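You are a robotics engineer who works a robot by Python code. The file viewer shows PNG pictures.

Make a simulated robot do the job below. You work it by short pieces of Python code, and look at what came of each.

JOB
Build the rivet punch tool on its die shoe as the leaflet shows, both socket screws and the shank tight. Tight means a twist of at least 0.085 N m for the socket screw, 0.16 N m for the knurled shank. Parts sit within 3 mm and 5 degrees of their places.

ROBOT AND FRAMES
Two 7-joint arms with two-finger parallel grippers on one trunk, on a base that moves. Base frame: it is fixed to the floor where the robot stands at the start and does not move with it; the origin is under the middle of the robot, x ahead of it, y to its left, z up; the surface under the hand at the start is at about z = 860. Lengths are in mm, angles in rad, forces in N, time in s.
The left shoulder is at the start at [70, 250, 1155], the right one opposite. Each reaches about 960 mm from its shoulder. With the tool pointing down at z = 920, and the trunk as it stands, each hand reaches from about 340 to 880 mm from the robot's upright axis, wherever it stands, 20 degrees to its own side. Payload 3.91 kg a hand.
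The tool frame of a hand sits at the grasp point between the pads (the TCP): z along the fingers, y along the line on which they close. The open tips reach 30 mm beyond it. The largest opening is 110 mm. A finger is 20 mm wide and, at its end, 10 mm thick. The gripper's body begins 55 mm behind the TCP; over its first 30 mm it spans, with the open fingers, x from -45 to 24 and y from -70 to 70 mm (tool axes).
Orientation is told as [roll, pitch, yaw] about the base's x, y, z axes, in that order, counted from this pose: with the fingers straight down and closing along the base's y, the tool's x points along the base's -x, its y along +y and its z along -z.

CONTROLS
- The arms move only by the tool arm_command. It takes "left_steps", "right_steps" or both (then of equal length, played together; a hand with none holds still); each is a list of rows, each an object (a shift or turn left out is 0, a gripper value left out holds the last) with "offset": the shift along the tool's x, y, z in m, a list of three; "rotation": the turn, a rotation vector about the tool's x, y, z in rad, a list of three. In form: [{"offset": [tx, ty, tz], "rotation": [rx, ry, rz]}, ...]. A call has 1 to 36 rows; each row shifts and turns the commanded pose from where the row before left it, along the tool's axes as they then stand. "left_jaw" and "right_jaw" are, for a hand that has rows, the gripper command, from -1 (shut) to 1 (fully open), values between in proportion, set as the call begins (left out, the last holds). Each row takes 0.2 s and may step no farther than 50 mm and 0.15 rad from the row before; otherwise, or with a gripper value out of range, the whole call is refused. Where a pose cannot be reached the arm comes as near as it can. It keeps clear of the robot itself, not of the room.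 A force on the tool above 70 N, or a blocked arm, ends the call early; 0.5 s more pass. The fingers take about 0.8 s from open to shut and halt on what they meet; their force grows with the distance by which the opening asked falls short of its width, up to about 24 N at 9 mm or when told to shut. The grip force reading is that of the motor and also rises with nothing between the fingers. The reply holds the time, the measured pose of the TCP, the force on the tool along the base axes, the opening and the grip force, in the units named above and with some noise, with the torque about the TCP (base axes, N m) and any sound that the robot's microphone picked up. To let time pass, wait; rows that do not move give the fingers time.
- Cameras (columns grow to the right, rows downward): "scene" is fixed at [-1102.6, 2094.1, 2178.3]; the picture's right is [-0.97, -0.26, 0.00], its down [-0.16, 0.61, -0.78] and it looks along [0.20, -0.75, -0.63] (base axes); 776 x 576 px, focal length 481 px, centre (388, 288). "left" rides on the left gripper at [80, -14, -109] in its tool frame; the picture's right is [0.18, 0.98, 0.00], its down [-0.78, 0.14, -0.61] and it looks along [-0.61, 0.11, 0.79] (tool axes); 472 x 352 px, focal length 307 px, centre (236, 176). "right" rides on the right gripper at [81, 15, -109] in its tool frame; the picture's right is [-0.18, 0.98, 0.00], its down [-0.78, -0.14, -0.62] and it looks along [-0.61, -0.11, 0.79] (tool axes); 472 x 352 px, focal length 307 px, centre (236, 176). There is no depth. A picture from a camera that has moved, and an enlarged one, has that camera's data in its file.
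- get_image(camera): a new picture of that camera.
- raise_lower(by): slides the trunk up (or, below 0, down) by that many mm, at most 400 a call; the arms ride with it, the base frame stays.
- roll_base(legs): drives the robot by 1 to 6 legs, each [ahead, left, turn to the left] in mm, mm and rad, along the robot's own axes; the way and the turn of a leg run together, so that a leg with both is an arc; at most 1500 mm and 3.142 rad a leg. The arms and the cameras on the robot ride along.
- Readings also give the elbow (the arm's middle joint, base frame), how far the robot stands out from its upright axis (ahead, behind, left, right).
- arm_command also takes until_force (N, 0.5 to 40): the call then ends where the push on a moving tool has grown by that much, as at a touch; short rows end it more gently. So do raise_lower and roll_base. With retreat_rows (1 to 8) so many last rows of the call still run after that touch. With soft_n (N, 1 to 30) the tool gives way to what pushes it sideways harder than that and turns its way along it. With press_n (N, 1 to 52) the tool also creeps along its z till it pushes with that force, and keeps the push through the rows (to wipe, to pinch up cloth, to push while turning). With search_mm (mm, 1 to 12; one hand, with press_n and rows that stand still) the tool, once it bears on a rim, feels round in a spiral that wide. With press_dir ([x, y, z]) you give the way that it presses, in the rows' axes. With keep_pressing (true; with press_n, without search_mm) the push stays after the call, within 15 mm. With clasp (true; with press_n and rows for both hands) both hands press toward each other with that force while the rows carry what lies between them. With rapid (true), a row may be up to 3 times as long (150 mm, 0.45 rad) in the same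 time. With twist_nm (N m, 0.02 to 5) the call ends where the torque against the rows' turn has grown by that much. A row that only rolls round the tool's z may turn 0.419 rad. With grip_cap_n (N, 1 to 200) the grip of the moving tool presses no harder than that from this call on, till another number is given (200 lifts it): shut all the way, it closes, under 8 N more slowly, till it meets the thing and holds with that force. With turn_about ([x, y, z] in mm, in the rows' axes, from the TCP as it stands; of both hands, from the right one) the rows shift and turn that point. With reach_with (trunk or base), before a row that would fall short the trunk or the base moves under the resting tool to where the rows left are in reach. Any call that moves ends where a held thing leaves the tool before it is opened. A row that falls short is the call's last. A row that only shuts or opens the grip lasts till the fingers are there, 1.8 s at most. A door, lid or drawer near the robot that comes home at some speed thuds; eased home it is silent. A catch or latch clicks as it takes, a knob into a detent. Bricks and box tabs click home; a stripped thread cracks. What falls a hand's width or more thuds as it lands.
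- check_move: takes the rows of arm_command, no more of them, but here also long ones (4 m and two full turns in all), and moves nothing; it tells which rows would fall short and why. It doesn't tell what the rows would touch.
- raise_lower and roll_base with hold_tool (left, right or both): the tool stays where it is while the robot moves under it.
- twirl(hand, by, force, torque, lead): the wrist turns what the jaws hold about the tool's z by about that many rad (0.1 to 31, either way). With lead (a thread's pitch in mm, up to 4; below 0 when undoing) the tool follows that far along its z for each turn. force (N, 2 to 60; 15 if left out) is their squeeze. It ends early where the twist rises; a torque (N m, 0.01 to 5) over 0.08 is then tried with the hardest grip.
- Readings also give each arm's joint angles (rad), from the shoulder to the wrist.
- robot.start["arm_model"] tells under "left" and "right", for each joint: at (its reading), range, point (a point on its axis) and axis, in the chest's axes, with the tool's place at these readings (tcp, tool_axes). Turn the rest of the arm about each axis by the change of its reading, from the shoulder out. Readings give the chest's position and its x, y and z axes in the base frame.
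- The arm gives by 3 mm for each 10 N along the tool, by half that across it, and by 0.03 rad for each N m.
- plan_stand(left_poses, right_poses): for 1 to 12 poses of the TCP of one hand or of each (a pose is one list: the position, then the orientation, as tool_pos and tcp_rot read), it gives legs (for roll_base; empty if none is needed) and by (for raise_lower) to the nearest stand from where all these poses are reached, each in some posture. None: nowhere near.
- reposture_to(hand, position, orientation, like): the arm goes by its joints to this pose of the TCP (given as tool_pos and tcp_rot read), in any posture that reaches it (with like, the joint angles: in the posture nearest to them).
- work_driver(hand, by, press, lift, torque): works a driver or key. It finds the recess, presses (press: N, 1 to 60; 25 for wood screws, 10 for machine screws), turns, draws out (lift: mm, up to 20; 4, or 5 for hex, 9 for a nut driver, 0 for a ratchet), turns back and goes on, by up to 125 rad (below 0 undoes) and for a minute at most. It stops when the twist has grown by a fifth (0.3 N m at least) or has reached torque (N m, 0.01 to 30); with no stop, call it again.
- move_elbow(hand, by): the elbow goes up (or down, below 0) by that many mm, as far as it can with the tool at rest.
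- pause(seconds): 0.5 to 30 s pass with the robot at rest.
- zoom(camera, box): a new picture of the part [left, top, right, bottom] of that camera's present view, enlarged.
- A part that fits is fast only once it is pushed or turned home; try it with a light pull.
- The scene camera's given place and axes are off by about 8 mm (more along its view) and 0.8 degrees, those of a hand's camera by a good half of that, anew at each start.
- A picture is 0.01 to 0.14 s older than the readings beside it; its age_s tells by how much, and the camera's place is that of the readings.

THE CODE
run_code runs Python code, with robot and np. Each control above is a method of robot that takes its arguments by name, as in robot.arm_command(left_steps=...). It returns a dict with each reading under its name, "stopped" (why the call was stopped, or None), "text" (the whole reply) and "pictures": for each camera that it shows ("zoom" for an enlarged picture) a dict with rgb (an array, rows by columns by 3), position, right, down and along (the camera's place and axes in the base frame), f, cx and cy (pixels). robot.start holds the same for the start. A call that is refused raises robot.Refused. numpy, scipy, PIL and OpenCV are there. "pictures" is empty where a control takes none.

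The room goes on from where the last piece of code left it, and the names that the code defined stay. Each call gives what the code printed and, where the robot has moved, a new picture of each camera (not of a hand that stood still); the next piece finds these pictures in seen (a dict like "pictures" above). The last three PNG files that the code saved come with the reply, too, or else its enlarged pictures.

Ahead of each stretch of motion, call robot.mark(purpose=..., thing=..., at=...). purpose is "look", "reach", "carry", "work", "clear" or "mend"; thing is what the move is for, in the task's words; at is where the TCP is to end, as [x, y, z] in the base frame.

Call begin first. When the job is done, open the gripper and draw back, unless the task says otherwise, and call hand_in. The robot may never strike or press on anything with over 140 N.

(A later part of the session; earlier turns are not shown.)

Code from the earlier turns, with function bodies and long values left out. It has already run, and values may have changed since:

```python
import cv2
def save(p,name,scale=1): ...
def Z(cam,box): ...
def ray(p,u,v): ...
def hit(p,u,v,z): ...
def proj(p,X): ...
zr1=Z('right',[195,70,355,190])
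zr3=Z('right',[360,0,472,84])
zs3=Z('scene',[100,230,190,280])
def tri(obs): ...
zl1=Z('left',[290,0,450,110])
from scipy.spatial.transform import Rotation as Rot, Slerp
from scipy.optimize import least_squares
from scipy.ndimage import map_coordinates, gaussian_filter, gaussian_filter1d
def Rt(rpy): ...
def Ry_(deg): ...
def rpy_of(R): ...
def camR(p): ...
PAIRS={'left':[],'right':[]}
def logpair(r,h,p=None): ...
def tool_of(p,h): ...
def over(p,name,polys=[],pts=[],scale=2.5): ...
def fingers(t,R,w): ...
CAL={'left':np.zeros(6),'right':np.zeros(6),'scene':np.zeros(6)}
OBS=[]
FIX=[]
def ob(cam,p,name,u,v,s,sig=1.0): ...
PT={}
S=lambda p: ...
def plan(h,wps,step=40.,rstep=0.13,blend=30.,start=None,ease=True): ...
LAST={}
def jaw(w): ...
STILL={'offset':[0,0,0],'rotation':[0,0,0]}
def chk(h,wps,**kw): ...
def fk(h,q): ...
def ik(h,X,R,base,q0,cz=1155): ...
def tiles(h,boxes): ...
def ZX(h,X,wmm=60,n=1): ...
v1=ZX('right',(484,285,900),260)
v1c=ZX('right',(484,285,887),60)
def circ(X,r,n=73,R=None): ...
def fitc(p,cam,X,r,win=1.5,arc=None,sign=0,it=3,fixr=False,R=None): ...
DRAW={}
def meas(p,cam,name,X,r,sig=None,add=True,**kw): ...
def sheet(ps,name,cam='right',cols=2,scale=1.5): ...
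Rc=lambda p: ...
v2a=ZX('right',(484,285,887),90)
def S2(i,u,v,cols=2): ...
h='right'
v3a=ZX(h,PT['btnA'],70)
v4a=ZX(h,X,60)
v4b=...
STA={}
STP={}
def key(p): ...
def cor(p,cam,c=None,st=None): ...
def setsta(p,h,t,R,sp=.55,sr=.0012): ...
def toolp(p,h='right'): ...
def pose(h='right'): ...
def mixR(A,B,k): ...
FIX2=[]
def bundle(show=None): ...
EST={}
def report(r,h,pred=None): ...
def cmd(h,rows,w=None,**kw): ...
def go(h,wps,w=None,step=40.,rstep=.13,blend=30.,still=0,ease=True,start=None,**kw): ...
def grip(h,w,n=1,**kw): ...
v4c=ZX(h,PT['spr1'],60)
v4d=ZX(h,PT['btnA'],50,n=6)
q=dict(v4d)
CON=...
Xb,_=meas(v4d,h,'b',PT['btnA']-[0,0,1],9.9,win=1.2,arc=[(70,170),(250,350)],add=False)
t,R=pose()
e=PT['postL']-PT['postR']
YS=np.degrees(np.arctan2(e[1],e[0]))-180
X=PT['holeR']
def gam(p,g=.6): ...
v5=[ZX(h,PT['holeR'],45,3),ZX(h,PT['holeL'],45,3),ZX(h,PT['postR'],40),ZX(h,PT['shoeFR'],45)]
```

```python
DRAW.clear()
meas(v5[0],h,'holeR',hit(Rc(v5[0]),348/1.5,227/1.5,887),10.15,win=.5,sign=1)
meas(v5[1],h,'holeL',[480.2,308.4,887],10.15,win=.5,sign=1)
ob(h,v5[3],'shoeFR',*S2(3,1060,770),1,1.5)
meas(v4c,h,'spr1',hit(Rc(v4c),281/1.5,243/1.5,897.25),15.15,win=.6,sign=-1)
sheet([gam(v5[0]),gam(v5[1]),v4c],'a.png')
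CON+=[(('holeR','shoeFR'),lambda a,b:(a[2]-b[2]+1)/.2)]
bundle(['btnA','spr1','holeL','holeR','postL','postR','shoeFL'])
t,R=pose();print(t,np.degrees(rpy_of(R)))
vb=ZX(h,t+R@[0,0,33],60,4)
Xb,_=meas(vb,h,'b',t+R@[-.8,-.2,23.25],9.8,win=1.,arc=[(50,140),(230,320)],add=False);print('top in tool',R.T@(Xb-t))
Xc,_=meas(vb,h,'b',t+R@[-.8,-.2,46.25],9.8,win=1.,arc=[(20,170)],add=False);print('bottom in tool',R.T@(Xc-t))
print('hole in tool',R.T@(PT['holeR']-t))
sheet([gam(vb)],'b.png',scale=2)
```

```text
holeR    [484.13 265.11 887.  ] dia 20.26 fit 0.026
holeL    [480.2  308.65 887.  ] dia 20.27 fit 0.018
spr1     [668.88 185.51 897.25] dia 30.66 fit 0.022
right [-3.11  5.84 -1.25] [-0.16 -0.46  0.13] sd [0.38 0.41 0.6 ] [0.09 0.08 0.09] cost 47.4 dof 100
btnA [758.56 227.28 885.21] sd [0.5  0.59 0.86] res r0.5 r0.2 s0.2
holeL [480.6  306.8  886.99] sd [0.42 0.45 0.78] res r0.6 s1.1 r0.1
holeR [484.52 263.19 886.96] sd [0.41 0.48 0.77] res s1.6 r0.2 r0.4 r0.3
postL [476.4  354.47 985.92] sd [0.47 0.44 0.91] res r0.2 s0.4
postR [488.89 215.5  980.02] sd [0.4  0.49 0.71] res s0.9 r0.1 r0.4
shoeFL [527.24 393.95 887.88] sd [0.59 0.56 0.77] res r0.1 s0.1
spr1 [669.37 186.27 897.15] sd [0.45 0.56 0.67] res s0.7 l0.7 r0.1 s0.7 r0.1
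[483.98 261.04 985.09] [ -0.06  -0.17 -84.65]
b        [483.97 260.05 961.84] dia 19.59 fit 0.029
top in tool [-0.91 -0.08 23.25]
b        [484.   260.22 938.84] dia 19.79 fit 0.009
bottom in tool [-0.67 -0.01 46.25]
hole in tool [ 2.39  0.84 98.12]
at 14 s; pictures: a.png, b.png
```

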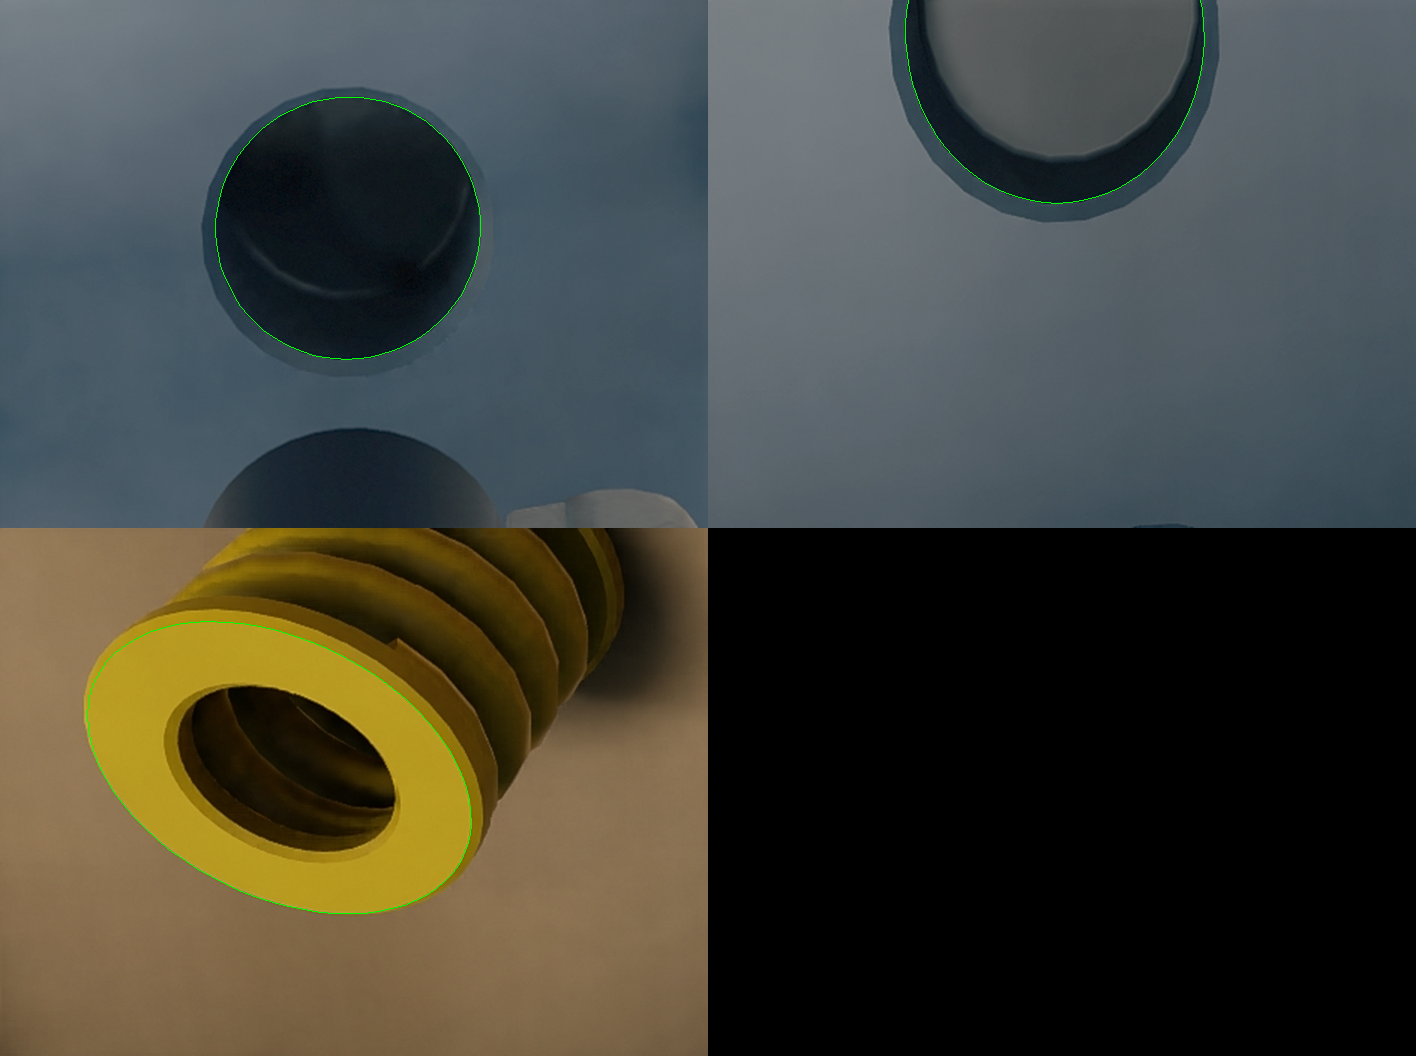

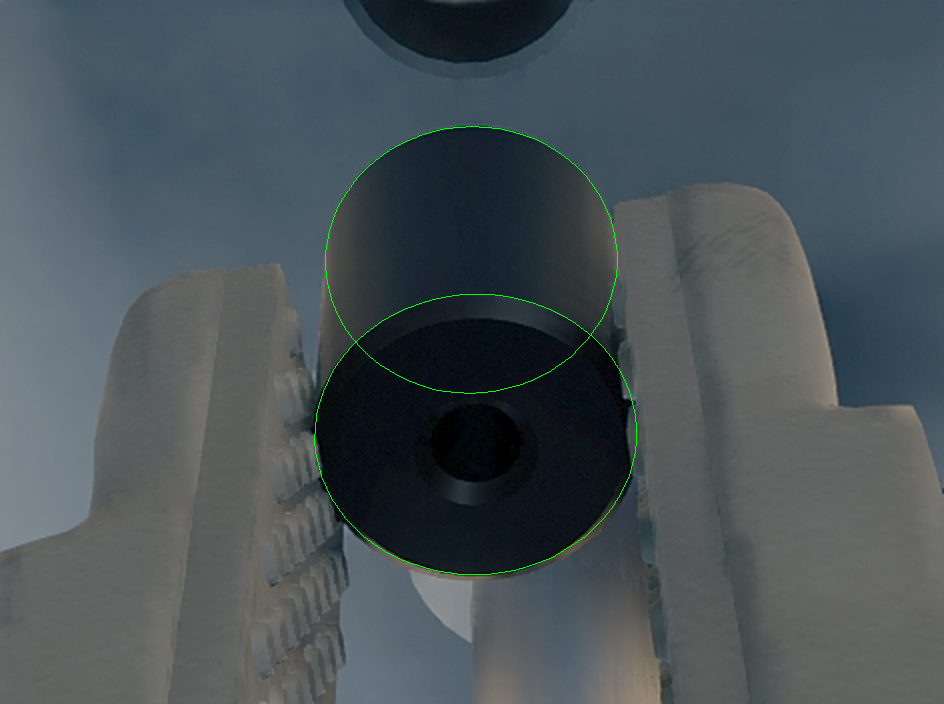

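```python
R=Ry_(YS);off=np.array([-.9,0,0]);X=PT['holeR']-R@off
r=go(h,[((X[0],X[1],940),R)],step=20,still=1)
def intool(X): t,R=pose();return R.T@(np.array(X)-t)
DRAW.clear();t,R=pose()
v6=[ZX(h,PT['holeR'],45,3),ZX(h,PT['holeL'],45,3)]
XL,_=meas(v6[1],h,'holeL',PT['holeL'],10.15,sign=1,add=False)
XR,_=meas(v6[0],h,'holeR',PT['holeR']+XL-PT['holeL'],10.15,sign=1,win=.7,arc=[(30,160)],fixr=True,add=False)
print(intool(XL),intool(XR))
sheet([gam(p) for p in v6],'a.png')
save(ZX('scene',t,130),'b.png',1.2)
```

```text
t=15.5 pose [485.35 264.47 939.71] [  0.19   0.24 -84.66] raw [485.73 264.63 939.59] F [0.2, -0.2, -0.9] M [0.04, 0.0, 0.03] w 19.0 g 23.0 stop: None
   q [1.201, 0.782, -1.653, 2.11, -1.983, 1.412, -0.059] elbow [474.7, -100.6, 1197.3] chest z 1304.5
holeL    [480.21 307.36 886.99] dia 21.09 fit 0.105
holeR    [484.43 263.86 886.96] dia 20.30 fit 0.056
[42.96 -1.29 52.9 ] [-0.74 -1.14 52.74]
at 16 s; pictures: scene, right, a.png, b.png
```

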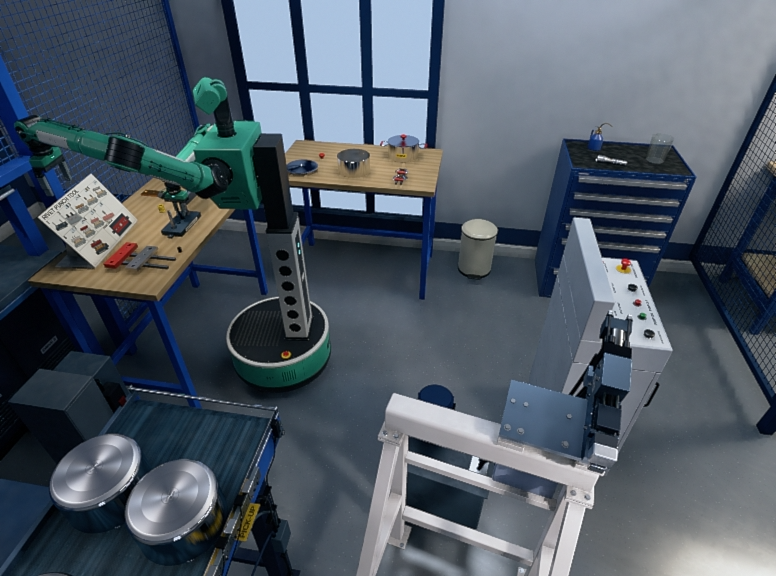

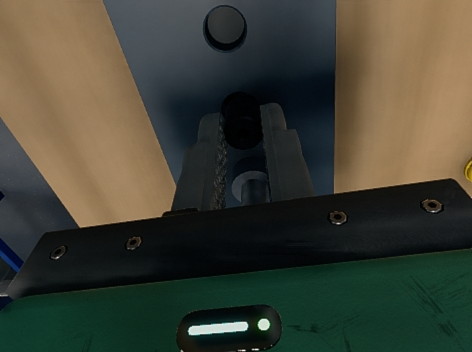

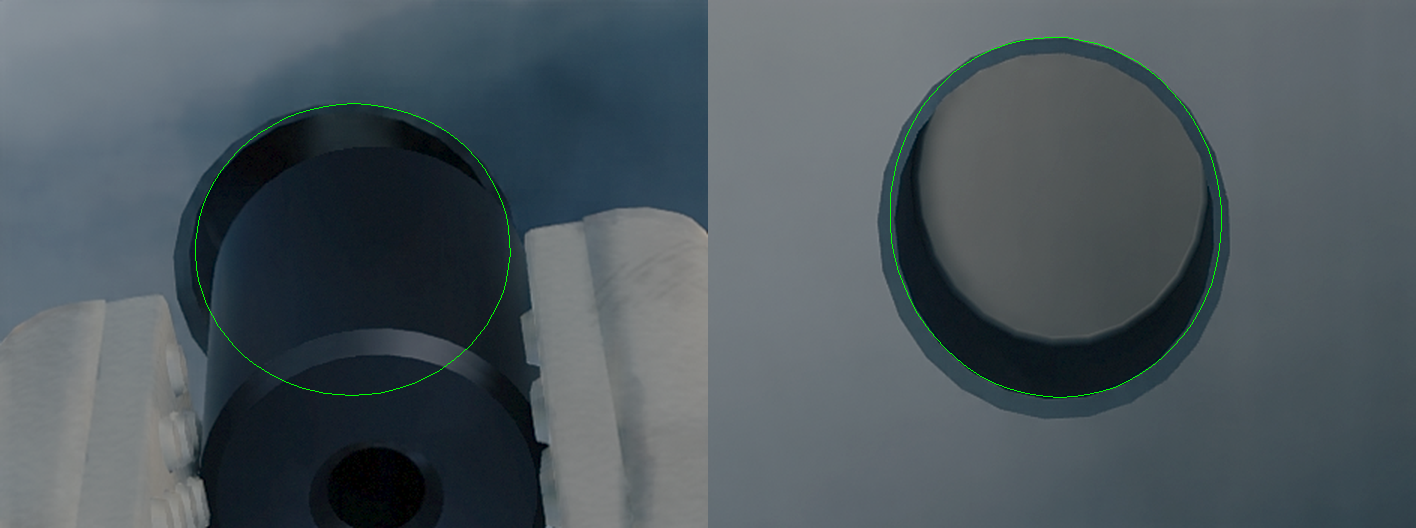

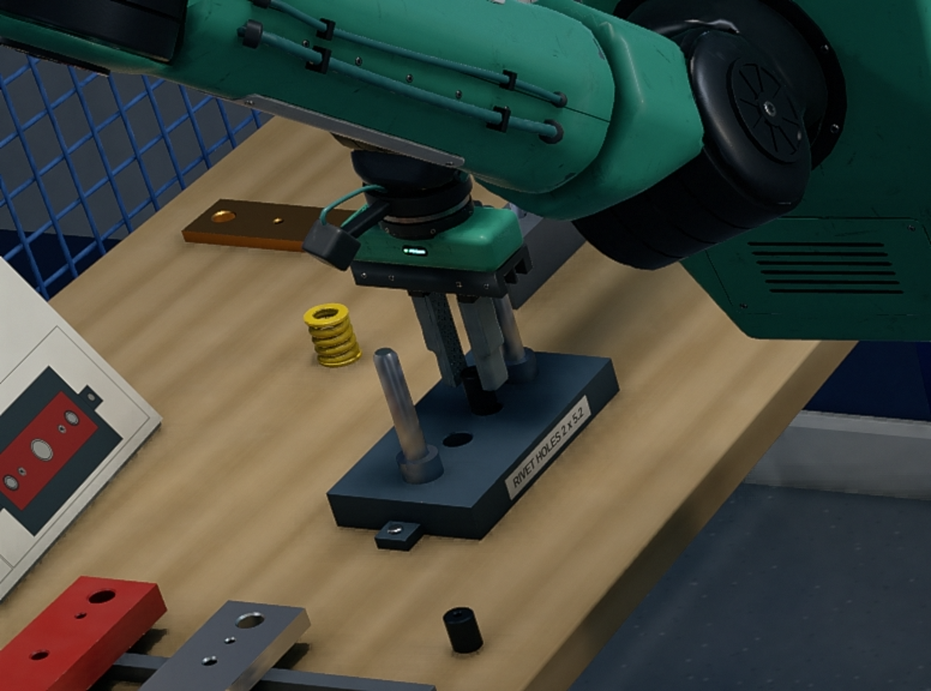

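```python
from scipy.optimize import minimize
def fitm(p,X,rings,search=2.,cam='right',name=None,scale=False,sig=None,R=None,quiet=False):
    """rings: (r,dz[,arcs]) about one upright axis; returns the best centre at X's height"""
    pc=cor(p,cam);X=np.array(X,float);R=np.eye(3) if R is None else R
    im=np.sqrt(gaussian_filter(p['rgb'].astype(float),(1.,1.,0))+4);px=np.linalg.norm(X-pc['position'])/pc['f']
    O=[];D=[]
    for g in rings:
        a=np.radians(np.concatenate([np.arange(s,e,4.) for s,e in (g[2] if len(g)>2 else [(0,360)])]));d=np.stack([np.cos(a),np.sin(a),0*a],1)
        O.append((d*g[0]+[0,0,g[1]])@R.T);D.append(d@R.T)
    O=np.concatenate(O);D=np.concatenate(D)
    def sm(W):
        q=proj(pc,W);return np.stack([map_coordinates(im[...,c],[q[...,1]-.5,q[...,0]-.5],order=1,mode='constant',cval=np.nan) for c in range(3)],-1)
    def score(C,s=1.):
        W=C[...,None,:]+O*s;g=np.nan_to_num(np.linalg.norm(sm(W+D*px)-sm(W-D*px),axis=-1));return np.log1p(g/.15).mean(-1)
    st=max(px*1.2,search/25);gx=np.arange(-search,search+1e-6,st);G=np.stack(np.meshgrid(gx,gx),-1).reshape(-1,2)
    x=G[score(X+np.c_[G,0*G[:,0]]@R.T).argmax()];r0=rings[0][0]
    if scale: x=np.r_[x,0]
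    o=minimize(lambda x:-score(X+R@np.r_[x[:2],0],1+x[2]/r0 if scale else 1),x,method='Nelder-Mead',options=dict(initial_simplex=np.r_[[x],x+np.eye(len(x))*px],xatol=.003,fatol=1e-5))
    X=X+R@np.r_[o.x[:2],0];s=1+o.x[2]/r0 if scale else 1
    for g in rings: DRAW.setdefault(id(p),[]).append(circ(X+R@[0,0,g[1]],g[0]*s,R=R))
    if cam!='scene': t,Rr=toolp(p,cam)
    if not quiet: print('%-7s'%name,X,'score %.2f'%-o.fun,'dia %.2f'%(2*r0*s),'in tool',Rr.T@(X-t) if cam!='scene' else '')
    if name:
        uv=proj(pc,X);OBS[:]=[q for q in OBS if not(q[1] is p and q[2]==name)];OBS.append((cam,p,name,uv[0],uv[1],sig or np.hypot(.3,.06/px)))
    return X
HOLE=[(10.15,0),(11.15,1)]
DRAW.clear()
fitm(v6[1],PT['holeL'],HOLE,name='holeL',scale=True);fitm(v6[0],PT['holeR'],[(10.15,0,[(30,200)]),(11.15,1,[(0,210)])],name='holeR')
fitm(v5[0],PT['holeR'],HOLE,name='holeR',scale=True)
for n in ('holeR','holeL'): fitm(v2a,PT[n],HOLE,name=n,scale=True);fitm(v1c,PT[n],HOLE,name=n,scale=True)
fitm(zr3,PT['holeR'],HOLE,name='holeR',scale=True)
sheet([gam(p) for p in v6+[v2a,zr3]],'a.png')
bundle(['holeL','holeR','postL','postR']);print(intool(PT['holeR']),pose()[0],np.degrees(rpy_of(pose()[1])))
```

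```text
holeL   [480.07 306.89 886.99] score 2.92 dia 20.27 in tool [42.51 -1.47 52.9 ]
holeR   [484.02 263.32 886.96] score 2.50 dia 20.30 in tool [-1.24 -1.6  52.74]
holeR   [484.5  263.21 886.96] score 2.48 dia 20.29 in tool [ 2.41  0.82 98.12]
holeR   [484.76 262.9  886.96] score 2.61 dia 20.26 in tool [ -19.92 -120.74  365.05]
holeR   [484.52 263.22 886.96] score 2.64 dia 20.26 in tool [ -19.89 -120.98  365.1 ]
holeL   [480.82 306.58 886.99] score 2.62 dia 20.28 in tool [-26.13 -77.33 364.89]
holeL   [480.58 306.9  886.99] score 2.64 dia 20.25 in tool [-26.14 -77.57 364.98]
holeR   [484.58 262.88 886.96] score 2.72 dia 20.08 in tool [-62.78 304.85 364.79]
right [-2.91  5.7  -1.1 ] [-0.16 -0.48  0.2 ] sd [0.35 0.38 0.54] [0.08 0.08 0.08] cost 46.1 dof 108
holeL [480.75 307.05 886.3 ] sd [0.34 0.36 0.7 ] res s1.0 r0.1 r0.2 r0.2 r0.2
holeR [484.63 263.33 886.26] sd [0.33 0.38 0.69] res s1.5 r0.1 r0.4 r0.2 r0.1 r0.2
postL [476.63 354.64 985.3 ] sd [0.4  0.35 0.86] res r0.2 s0.2
postR [488.85 215.67 979.65] sd [0.32 0.38 0.63] res s1.3 r0.1 r0.4
[-1.47 -1.46 53.41] [485.8  264.7  939.68] [  0.19   0.24 -84.66]
at 16 s; pictures: a.png
```

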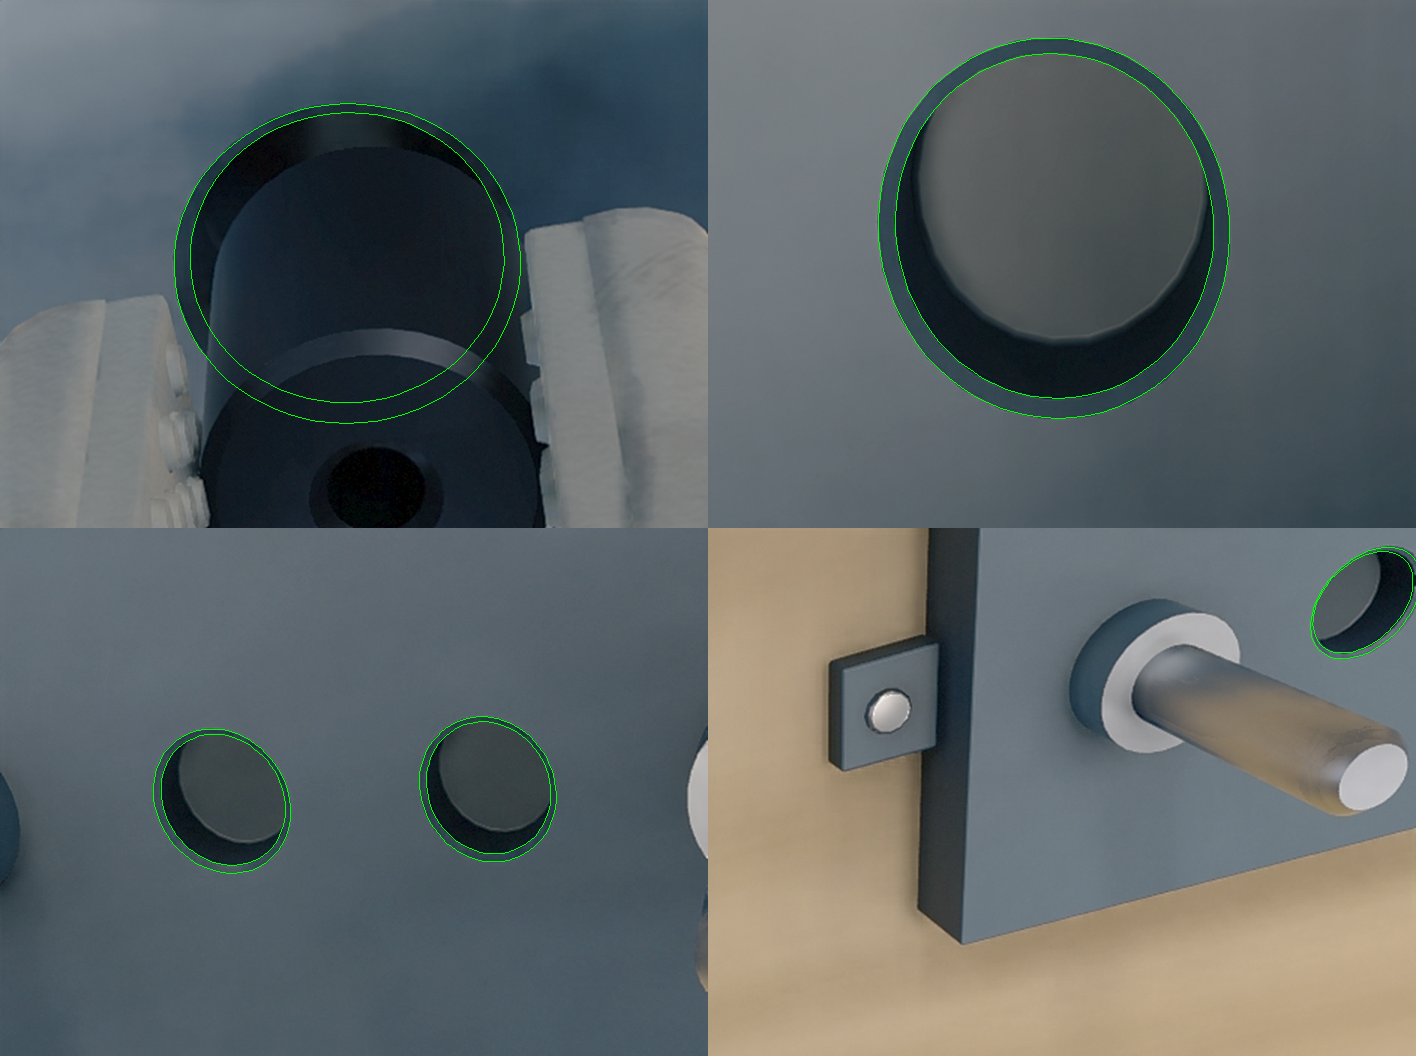

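```python
t,R=pose();X=PT['holeR']-R@np.array([-1,0.1,47])
r=go(h,[((X[0],X[1],937),R),((X[0],X[1],918),R)],step=3,blend=1,ease=False,until_force=8)
v7=ZX(h,PT['holeR']+[0,0,8],55,3);v7b=ZX(h,PT['holeL'],45,3);DRAW.clear();fitm(v7b,PT['holeL'],HOLE,scale=True,search=3)
sheet([gam(v7),gam(v7b)],'a.png')
```

```text
t=17.9 pose [483.86 264.69 921.65] [  0.24   0.19 -84.57] raw [483.86 264.69 921.65] F [0.5, -1.0, -0.6] M [-0.06, 0.01, -0.01] w 19.0 g 23.8 stop: stopped in row 8 (right hand): the force on the tool changed by as much as was asked; the commanded pose now lies on the row's line, as far along as the tool got
   q [1.173, 0.773, -1.667, 2.089, -2.018, 1.391, -0.061] elbow [474.3, -99.1, 1186.3] chest z 1304.4
   > stopped in row 8 (right hand): the force on the tool changed by as much as was asked; the commanded pose now lies on the row's line, as far along as the tool got
None    [480.23 307.25 886.3 ] score 2.89 dia 20.30 in tool [42.59  0.27 35.5 ]
at 18 s; pictures: scene, right, a.png
```

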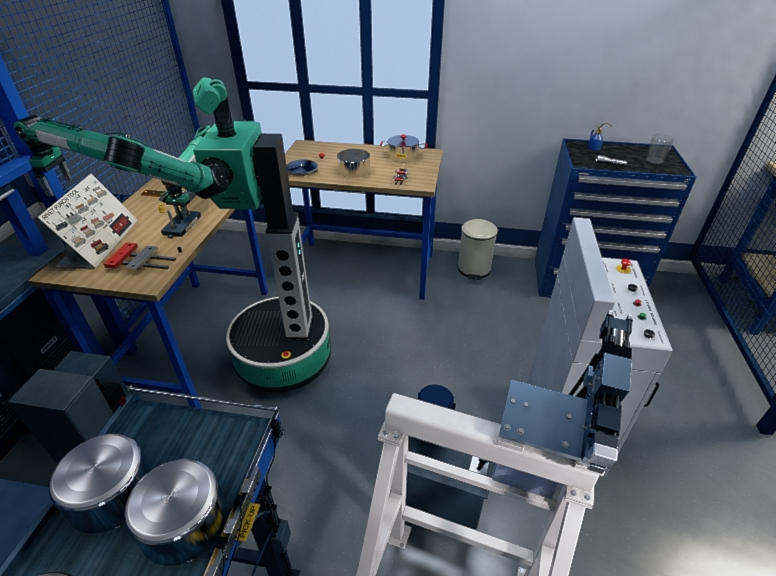

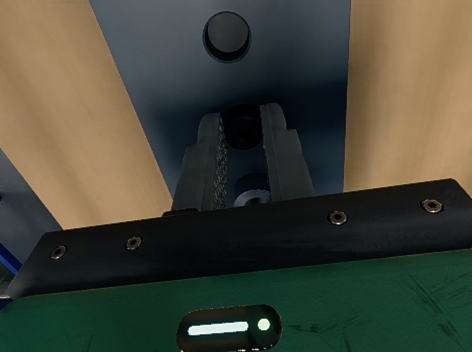

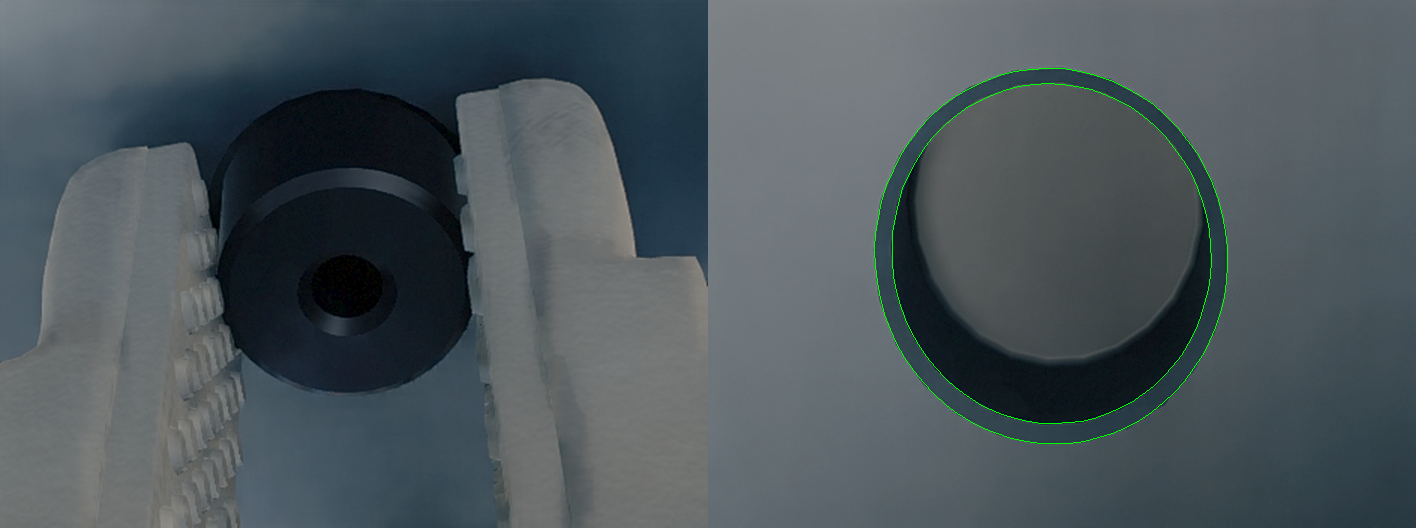

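```python
XL=fitm(v7b,PT['holeL'],HOLE,name='holeL',search=1.5)
for dz in (11,12,13): fitm(v7b,XL-[0,0,dz],[(10.15,0,[(200,350)])],search=.8)
t,R=pose();fitm(v7,t+R@[-1,0,22.25],[(9,0),(3.75,0),(2.75,-1)],scale=True,search=1)
XB=hit(S(zs3),1022/1.5,335/1.5,884.7);print(XB)
robot.mark(purpose='clear',thing='die button',at=[484,265,1030])
r=grip(h,40)
robot.mark(purpose='reach',thing='second die button',at=[float(XB[0]),float(XB[1]),907])
t,R=pose()
r=go(h,[((t[0],t[1],1000),Ry_(YS)),((400,300,1020),None),((XB[0],XB[1],1000),Ry_(YS)),((XB[0],XB[1],945),Ry_(YS))],blend=35,still=1)
DRAW.clear();v8=ZX(h,XB,50,3)
BTN=[(9,0),(3.75,0),(2.75,-1),(10,-1)]
XB2=fitm(v8,XB,BTN,search=5,scale=True,name='btnB');ob('scene',zs3,'btnB',1022,335,1.5)
sheet([gam(v8)],'a.png')
```

```text
holeL   [480.23 307.25 886.3 ] score 2.89 dia 20.30 in tool [42.59  0.27 35.5 ]
None    [480.25 308.19 875.3 ] score 2.55 dia 20.30 in tool [43.49  0.33 46.5 ]
None    [480.19 307.89 874.3 ] score 2.59 dia 20.30 in tool [43.19  0.24 47.5 ]
None    [480.2  307.63 873.3 ] score 2.63 dia 20.30 in tool [42.93  0.22 48.5 ]
None    [484.13 263.73 899.39] score 1.67 dia 17.96 in tool [-1.06  0.09 22.25]
[353.36 499.98 884.7 ]
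t=19.0 pose [483.84 264.74 921.62] [  0.23   0.14 -84.58] raw [483.82 264.78 921.6 ] F [-0.1, -0.1, 0.0] M [0.01, -0.01, 0.02] w 40.0 g 0.1 stop: None
   q [1.173, 0.773, -1.667, 2.087, -2.016, 1.391, -0.063] elbow [474.3, -99.1, 1186.3] chest z 1304.5
t=22.1 pose [352.32 499.61 944.25] [  0.01  -0.02 -85.06] raw [351.93 499.47 943.97] F [0.2, 0.0, -0.7] M [0.01, 0.02, -0.02] w 40.0 g 0.0 stop: None
   q [1.175, 0.096, -1.681, 1.895, -1.998, 1.562, 0.401] elbow [506.1, 162.2, 1150.8] chest z 1304.0
btnB    [352.36 501.92 884.7 ] score 2.01 dia 17.89 in tool [ 2.31  0.23 59.55]
at 22 s; pictures: scene, right, a.png
```

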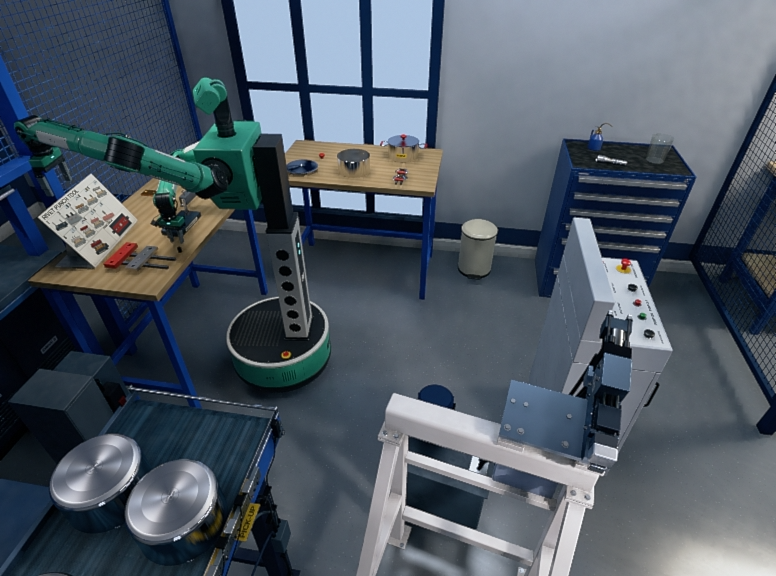

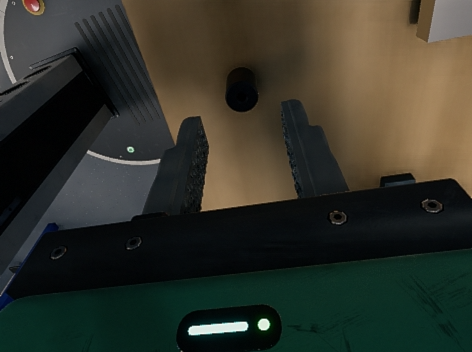

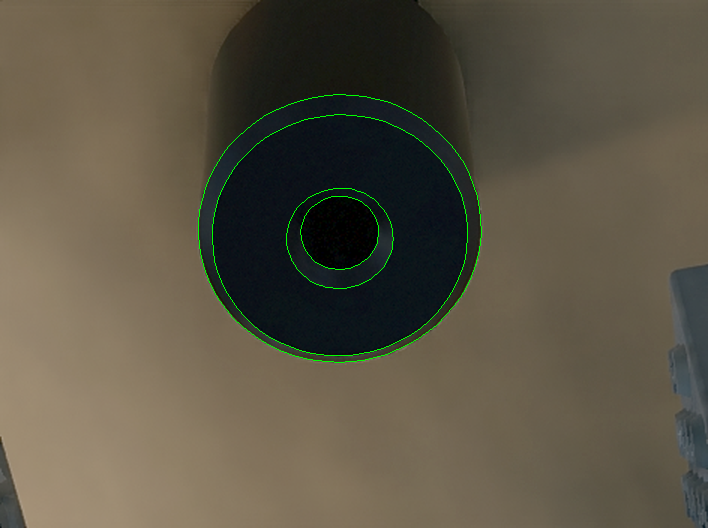

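```python
r=go(h,[((XB2[0],XB2[1]-.3,907),Ry_(YS))],w=32,step=20)
r=grip(h,0)
t,R=pose();X=PT['holeL']
robot.mark(purpose='carry',thing='second die button',at=[float(X[0]),float(X[1]),922])
r=go(h,[((t[0],t[1],1005),Ry_(YS)),((385,X[1],1010),Ry_(YS)),((X[0],X[1],1005),Ry_(YS))],blend=45,still=1)
DRAW.clear();t,R=pose()
v9=[ZX(h,PT['holeL'],45,3),ZX(h,PT['postL'],35,3),ZX(h,t+R@[0,0,33],55,3),ZX(h,PT['shoeFR'],45)]
fitm(v9[0],PT['holeL'],HOLE,search=3,scale=True)
fitm(v9[1],PT['postL'],[(5.8,0)],search=3,scale=True)
fitm(v9[2],t+R@[0,0,22.3],BTN,search=3,scale=True)
fitm(v9[2],t+R@[0,0,46.3],[(10,0,[(20,170)])],search=3)
sheet([gam(p) for p in v9],'a.png')
```

```text
t=23.1 pose [352.09 501.62 907.53] [ -0.06  -0.05 -85.02] raw [351.95 501.62 907.79] F [-0.1, 0.3, -1.0] M [0.0, 0.0, 0.01] w 31.8 g 0.1 stop: None
   q [1.129, 0.089, -1.728, 1.84, -2.051, 1.51, 0.377] elbow [496.8, 160.4, 1132.4] chest z 1304.0
t=23.7 pose [352.21 501.75 907.32] [ -0.09  -0.08 -85.07] raw [352.35 501.91 907.07] F [0.6, -0.9, 0.1] M [0.0, 0.02, 0.0] w 19.2 g 24.3 stop: None
   q [1.129, 0.091, -1.73, 1.84, -2.051, 1.51, 0.377] elbow [496.8, 160.4, 1132.4] chest z 1304.0
t=26.3 pose [ 484.02  306.7  1004.9 ] [ -0.03  -0.06 -84.66] raw [ 484.02  306.7  1004.9 ] F [0.5, 0.0, -0.5] M [0.01, 0.03, 0.01] w 19.2 g 23.7 stop: None
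   q [1.302, 0.682, -1.581, 2.122, -1.847, 1.527, 0.016] elbow [502.8, -66.3, 1216.1] chest z 1303.9
None    [481.92 308.1  886.3 ] score 2.38 dia 20.33 in tool [  1.72  -1.89 118.6 ]
None    [477.38 355.72 985.3 ] score 3.91 dia 11.66 in tool [49.44 -2.04 19.55]
None    [484.08 306.68 982.6 ] score 1.77 dia 17.92 in tool [-0.    0.08 22.3 ]
None    [484.12 307.02 958.6 ] score 2.54 dia 20.00 in tool [ 0.36  0.16 46.3 ]
at 26 s; pictures: scene, right, a.png
```

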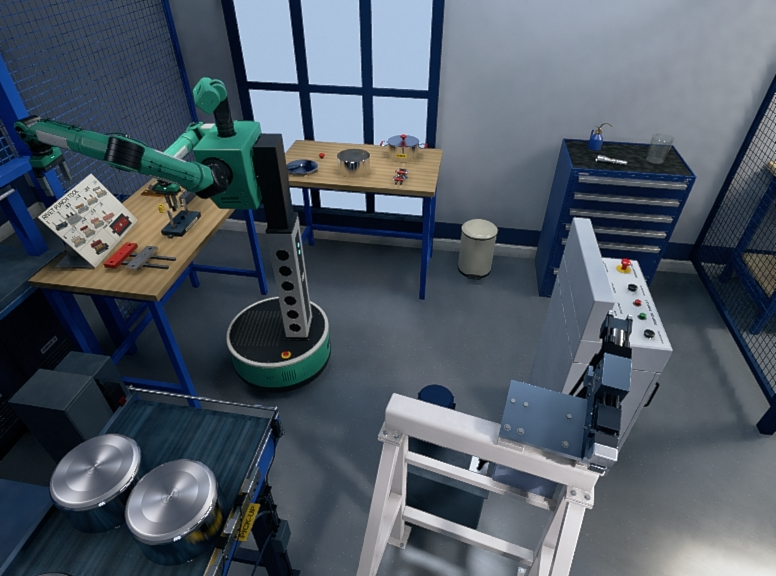

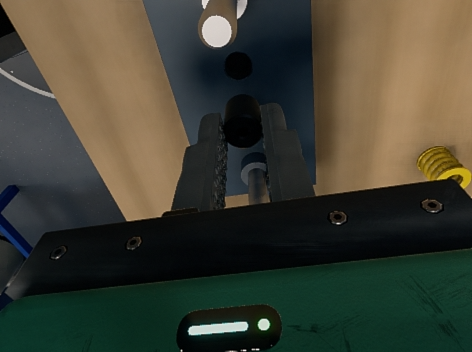

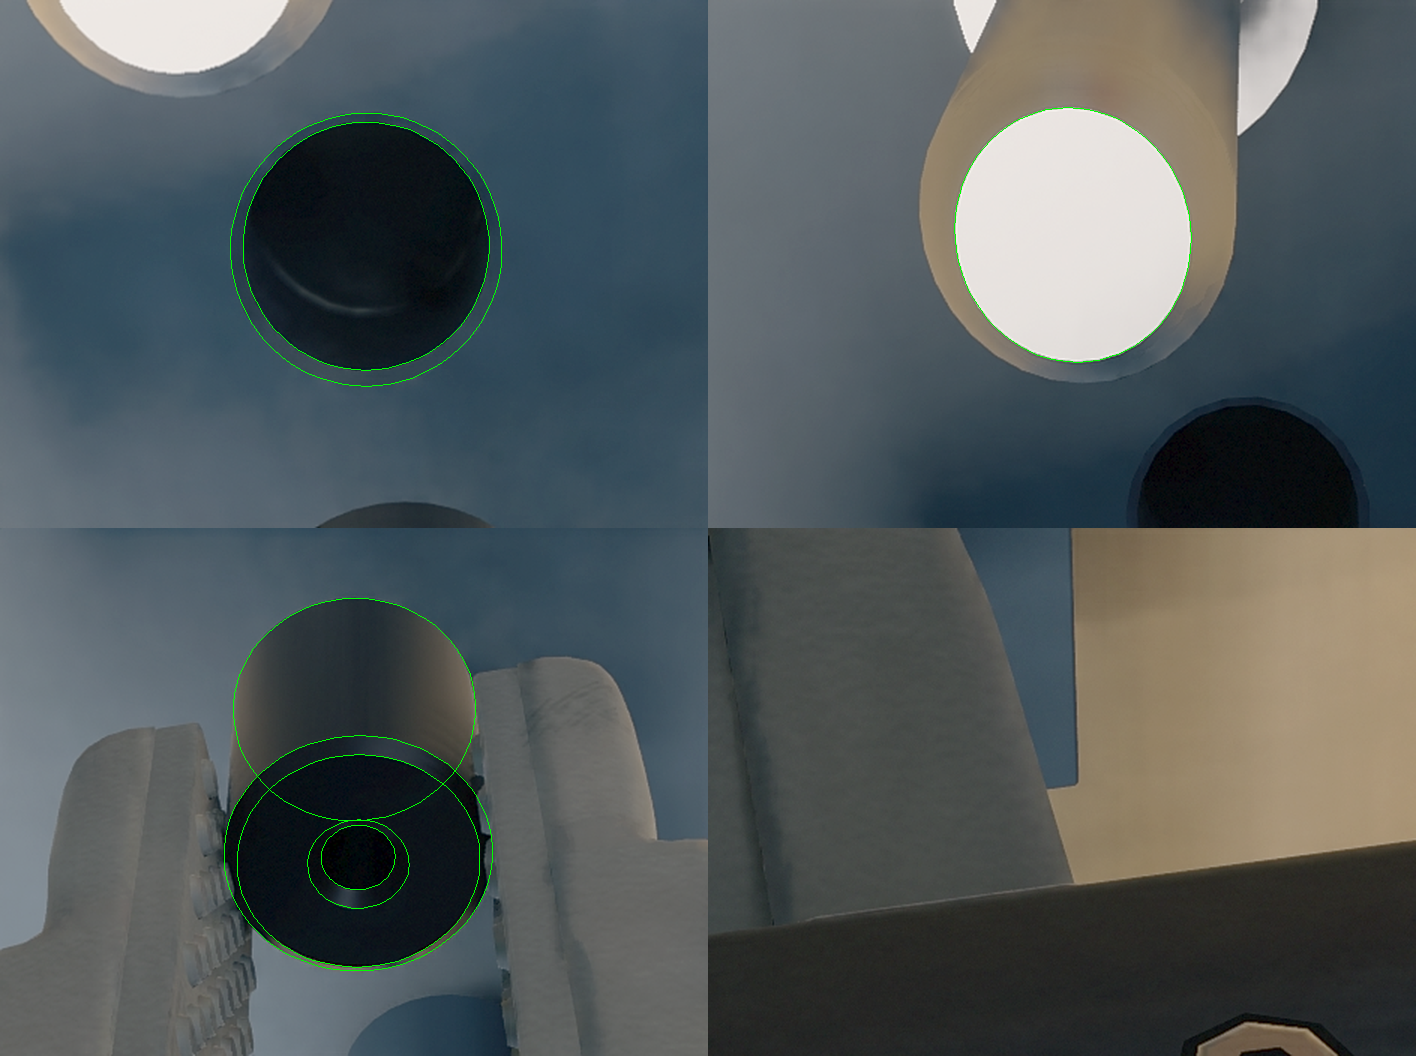

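```python
fitm(v9[0],PT['holeL'],HOLE,search=3,scale=True,name='holeL');fitm(v9[1],PT['postL'],[(5.8,0)],search=3,scale=True,name='postL')
ob(h,v9[3],'shoeFR',*S2(3,1078,785),1,1.5)
bundle(['holeL','holeR','postL','postR']);print(intool(PT['holeL']),pose()[0])
R=Ry_(YS);X=PT['holeL']-R@np.array([.1,.1,0])
r=go(h,[((X[0],X[1],990),R),((X[0],X[1],939),R)],step=20,blend=5,still=1)
DRAW.clear();t,R=pose();v10=[ZX(h,PT['holeL'],55,3),ZX(h,PT['holeR']+[0,0,13],55,3)]
XA=fitm(v10[1],PT['holeR']+[0,0,13.1],BTN,search=3,scale=True)
fitm(v10[0],PT['holeL'],[(10.15,0,[(-20,90)]),(11.15,1,[(-20,90)])],search=2)
sheet([gam(p) for p in v10],'a.png')
```

```text
holeL   [481.92 308.1  886.3 ] score 2.38 dia 20.33 in tool [  1.72  -1.89 118.6 ]
postL   [477.38 355.72 985.3 ] score 3.91 dia 11.66 in tool [49.44 -2.04 19.55]
right [-2.67  5.72 -0.85] [-0.16 -0.53  0.2 ] sd [0.32 0.36 0.52] [0.07 0.07 0.08] cost 55.2 dof 117
holeL [480.96 307.13 885.97] sd [0.29 0.32 0.66] res s1.1 r0.1 r0.2 r0.1 r0.2 r0.1 r0.4
holeR [484.82 263.39 885.95] sd [0.3  0.35 0.65] res s1.5 r0.1 r0.4 r0.2 r0.1 r0.4
postL [476.69 354.82 985.32] sd [0.32 0.33 0.74] res r0.5 s0.6 r0.2
postR [489.04 215.72 979.36] sd [0.3  0.36 0.6 ] res s1.4 r0.1 r0.4
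[  1.53  -1.9  118.84] [ 483.18  305.92 1004.81]
t=27.7 pose [481.91 307.43 938.5 ] [ -0.03  -0.07 -84.71] raw [482.25 307.56 938.33] F [-0.7, 0.7, -1.0] M [-0.03, 0.01, -0.03] w 19.2 g 24.5 stop: None
   q [1.201, 0.661, -1.646, 2.054, -1.976, 1.445, -0.002] elbow [492.0, -60.2, 1185.8] chest z 1303.9
None    [484.5  264.03 899.05] score 2.15 dia 17.86 in tool [-43.41  -1.4   39.5 ]
None    [480.97 307.11 885.97] score 1.29 dia 20.30 in tool [-0.17 -0.94 52.52]
at 28 s; pictures: scene, right, a.png
```

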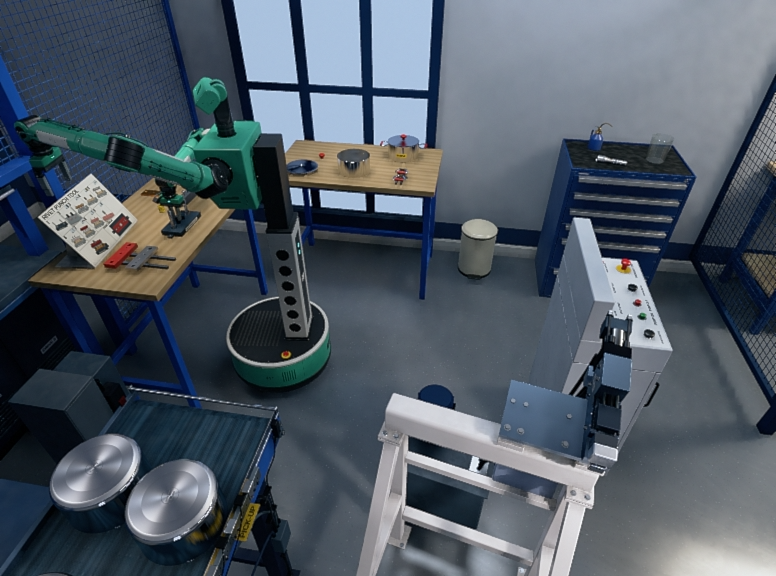

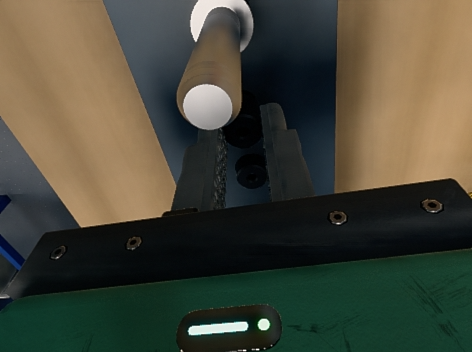

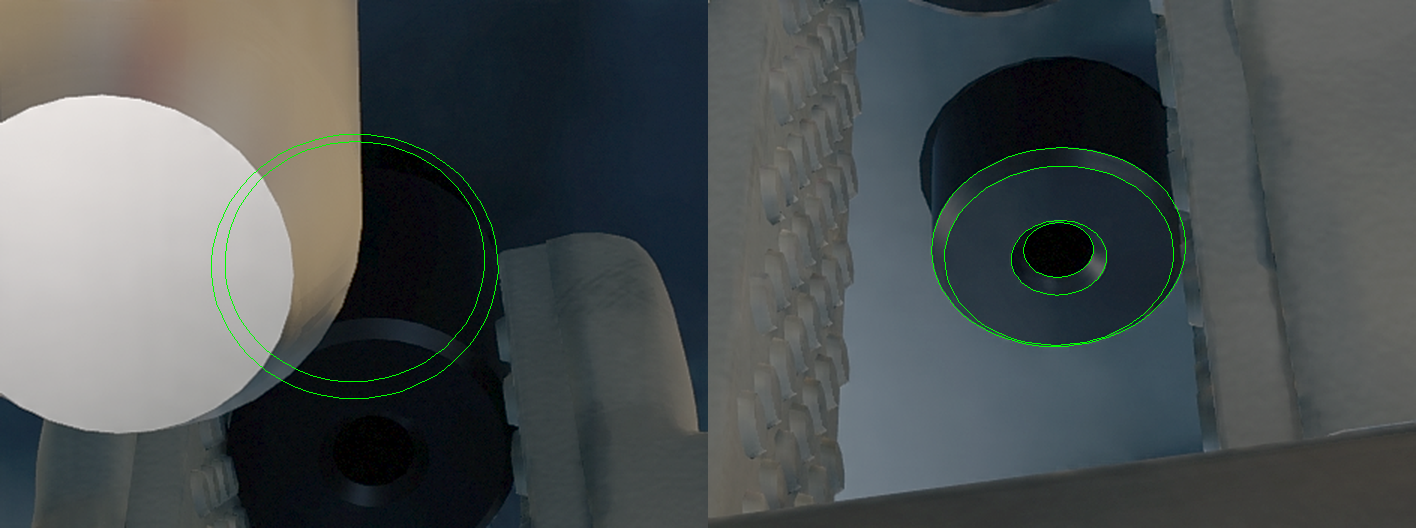

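```python
v10.append(ZX(h,PT['postL'],25,2));fitm(v10[2],PT['postL'],[(5.8,0)],search=2,scale=True,name='postL')
fitm(v10[0],PT['holeL'],[(10.15,0,[(-20,90)]),(11.15,1,[(-20,90)])],search=2,name='holeL',sig=1.5)
bundle(['holeL','holeR','postL','postR']);print(intool(PT['holeL']),pose()[0])
t,R=pose();X=PT['holeL']-R@np.array([.2,0.2,47])
r=go(h,[((X[0],X[1],936.5),R),((X[0],X[1],918),R)],step=3,blend=1,ease=False,until_force=8)
v11=ZX(h,PT['holeL']+[0,0,8],55,3);v11b=ZX(h,PT['holeR']+[0,0,13],55,3);DRAW.clear()
fitm(v11b,PT['holeR']+[0,0,13.1],BTN,search=3,scale=True)
sheet([gam(v11),gam(v11b)],'a.png')
```

```text
postL   [476.77 355.   985.32] score 3.58 dia 11.46 in tool [ 47.79  -0.75 -46.88]
holeL   [480.97 307.11 885.97] score 1.29 dia 20.30 in tool [-0.17 -0.94 52.52]
right [-2.6   5.72 -0.83] [-0.16 -0.54  0.2 ] sd [0.31 0.36 0.52] [0.07 0.07 0.08] cost 55.5 dof 121
holeL [480.98 307.1  885.9 ] sd [0.28 0.31 0.64] res s1.0 r0.1 r0.2 r0.1 r0.2 r0.1 r0.5 r0.3
holeR [484.84 263.34 885.87] sd [0.28 0.35 0.63] res s1.5 r0.1 r0.4 r0.1 r0.1 r0.4
postL [476.76 354.81 985.09] sd [0.3  0.32 0.67] res r0.5 s0.4 r0.3 r0.1
postR [489.05 215.69 979.31] sd [0.29 0.36 0.59] res s1.4 r0.1 r0.4
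[-0.16 -0.91 52.63] [481.89 307.39 938.52]
t=30.0 pose [480.58 306.96 921.59] [ -0.01  -0.22 -84.63] raw [480.58 306.96 921.59] F [0.9, -2.2, -1.5] M [-0.07, -0.04, -0.01] w 19.2 g 24.6 stop: stopped in row 7 (right hand): the force on the tool changed by as much as was asked; the commanded pose now lies on the row's line, as far along as the tool got
   q [1.175, 0.656, -1.662, 2.035, -2.009, 1.426, -0.005] elbow [491.2, -58.0, 1176.7] chest z 1303.8
   > stopped in row 7 (right hand): the force on the tool changed by as much as was asked; the commanded pose now lies on the row's line, as far along as the tool got
None    [484.59 262.71 898.97] score 1.95 dia 17.95 in tool [-44.34  -0.15  22.79]
at 30 s; pictures: scene, right, a.png
```

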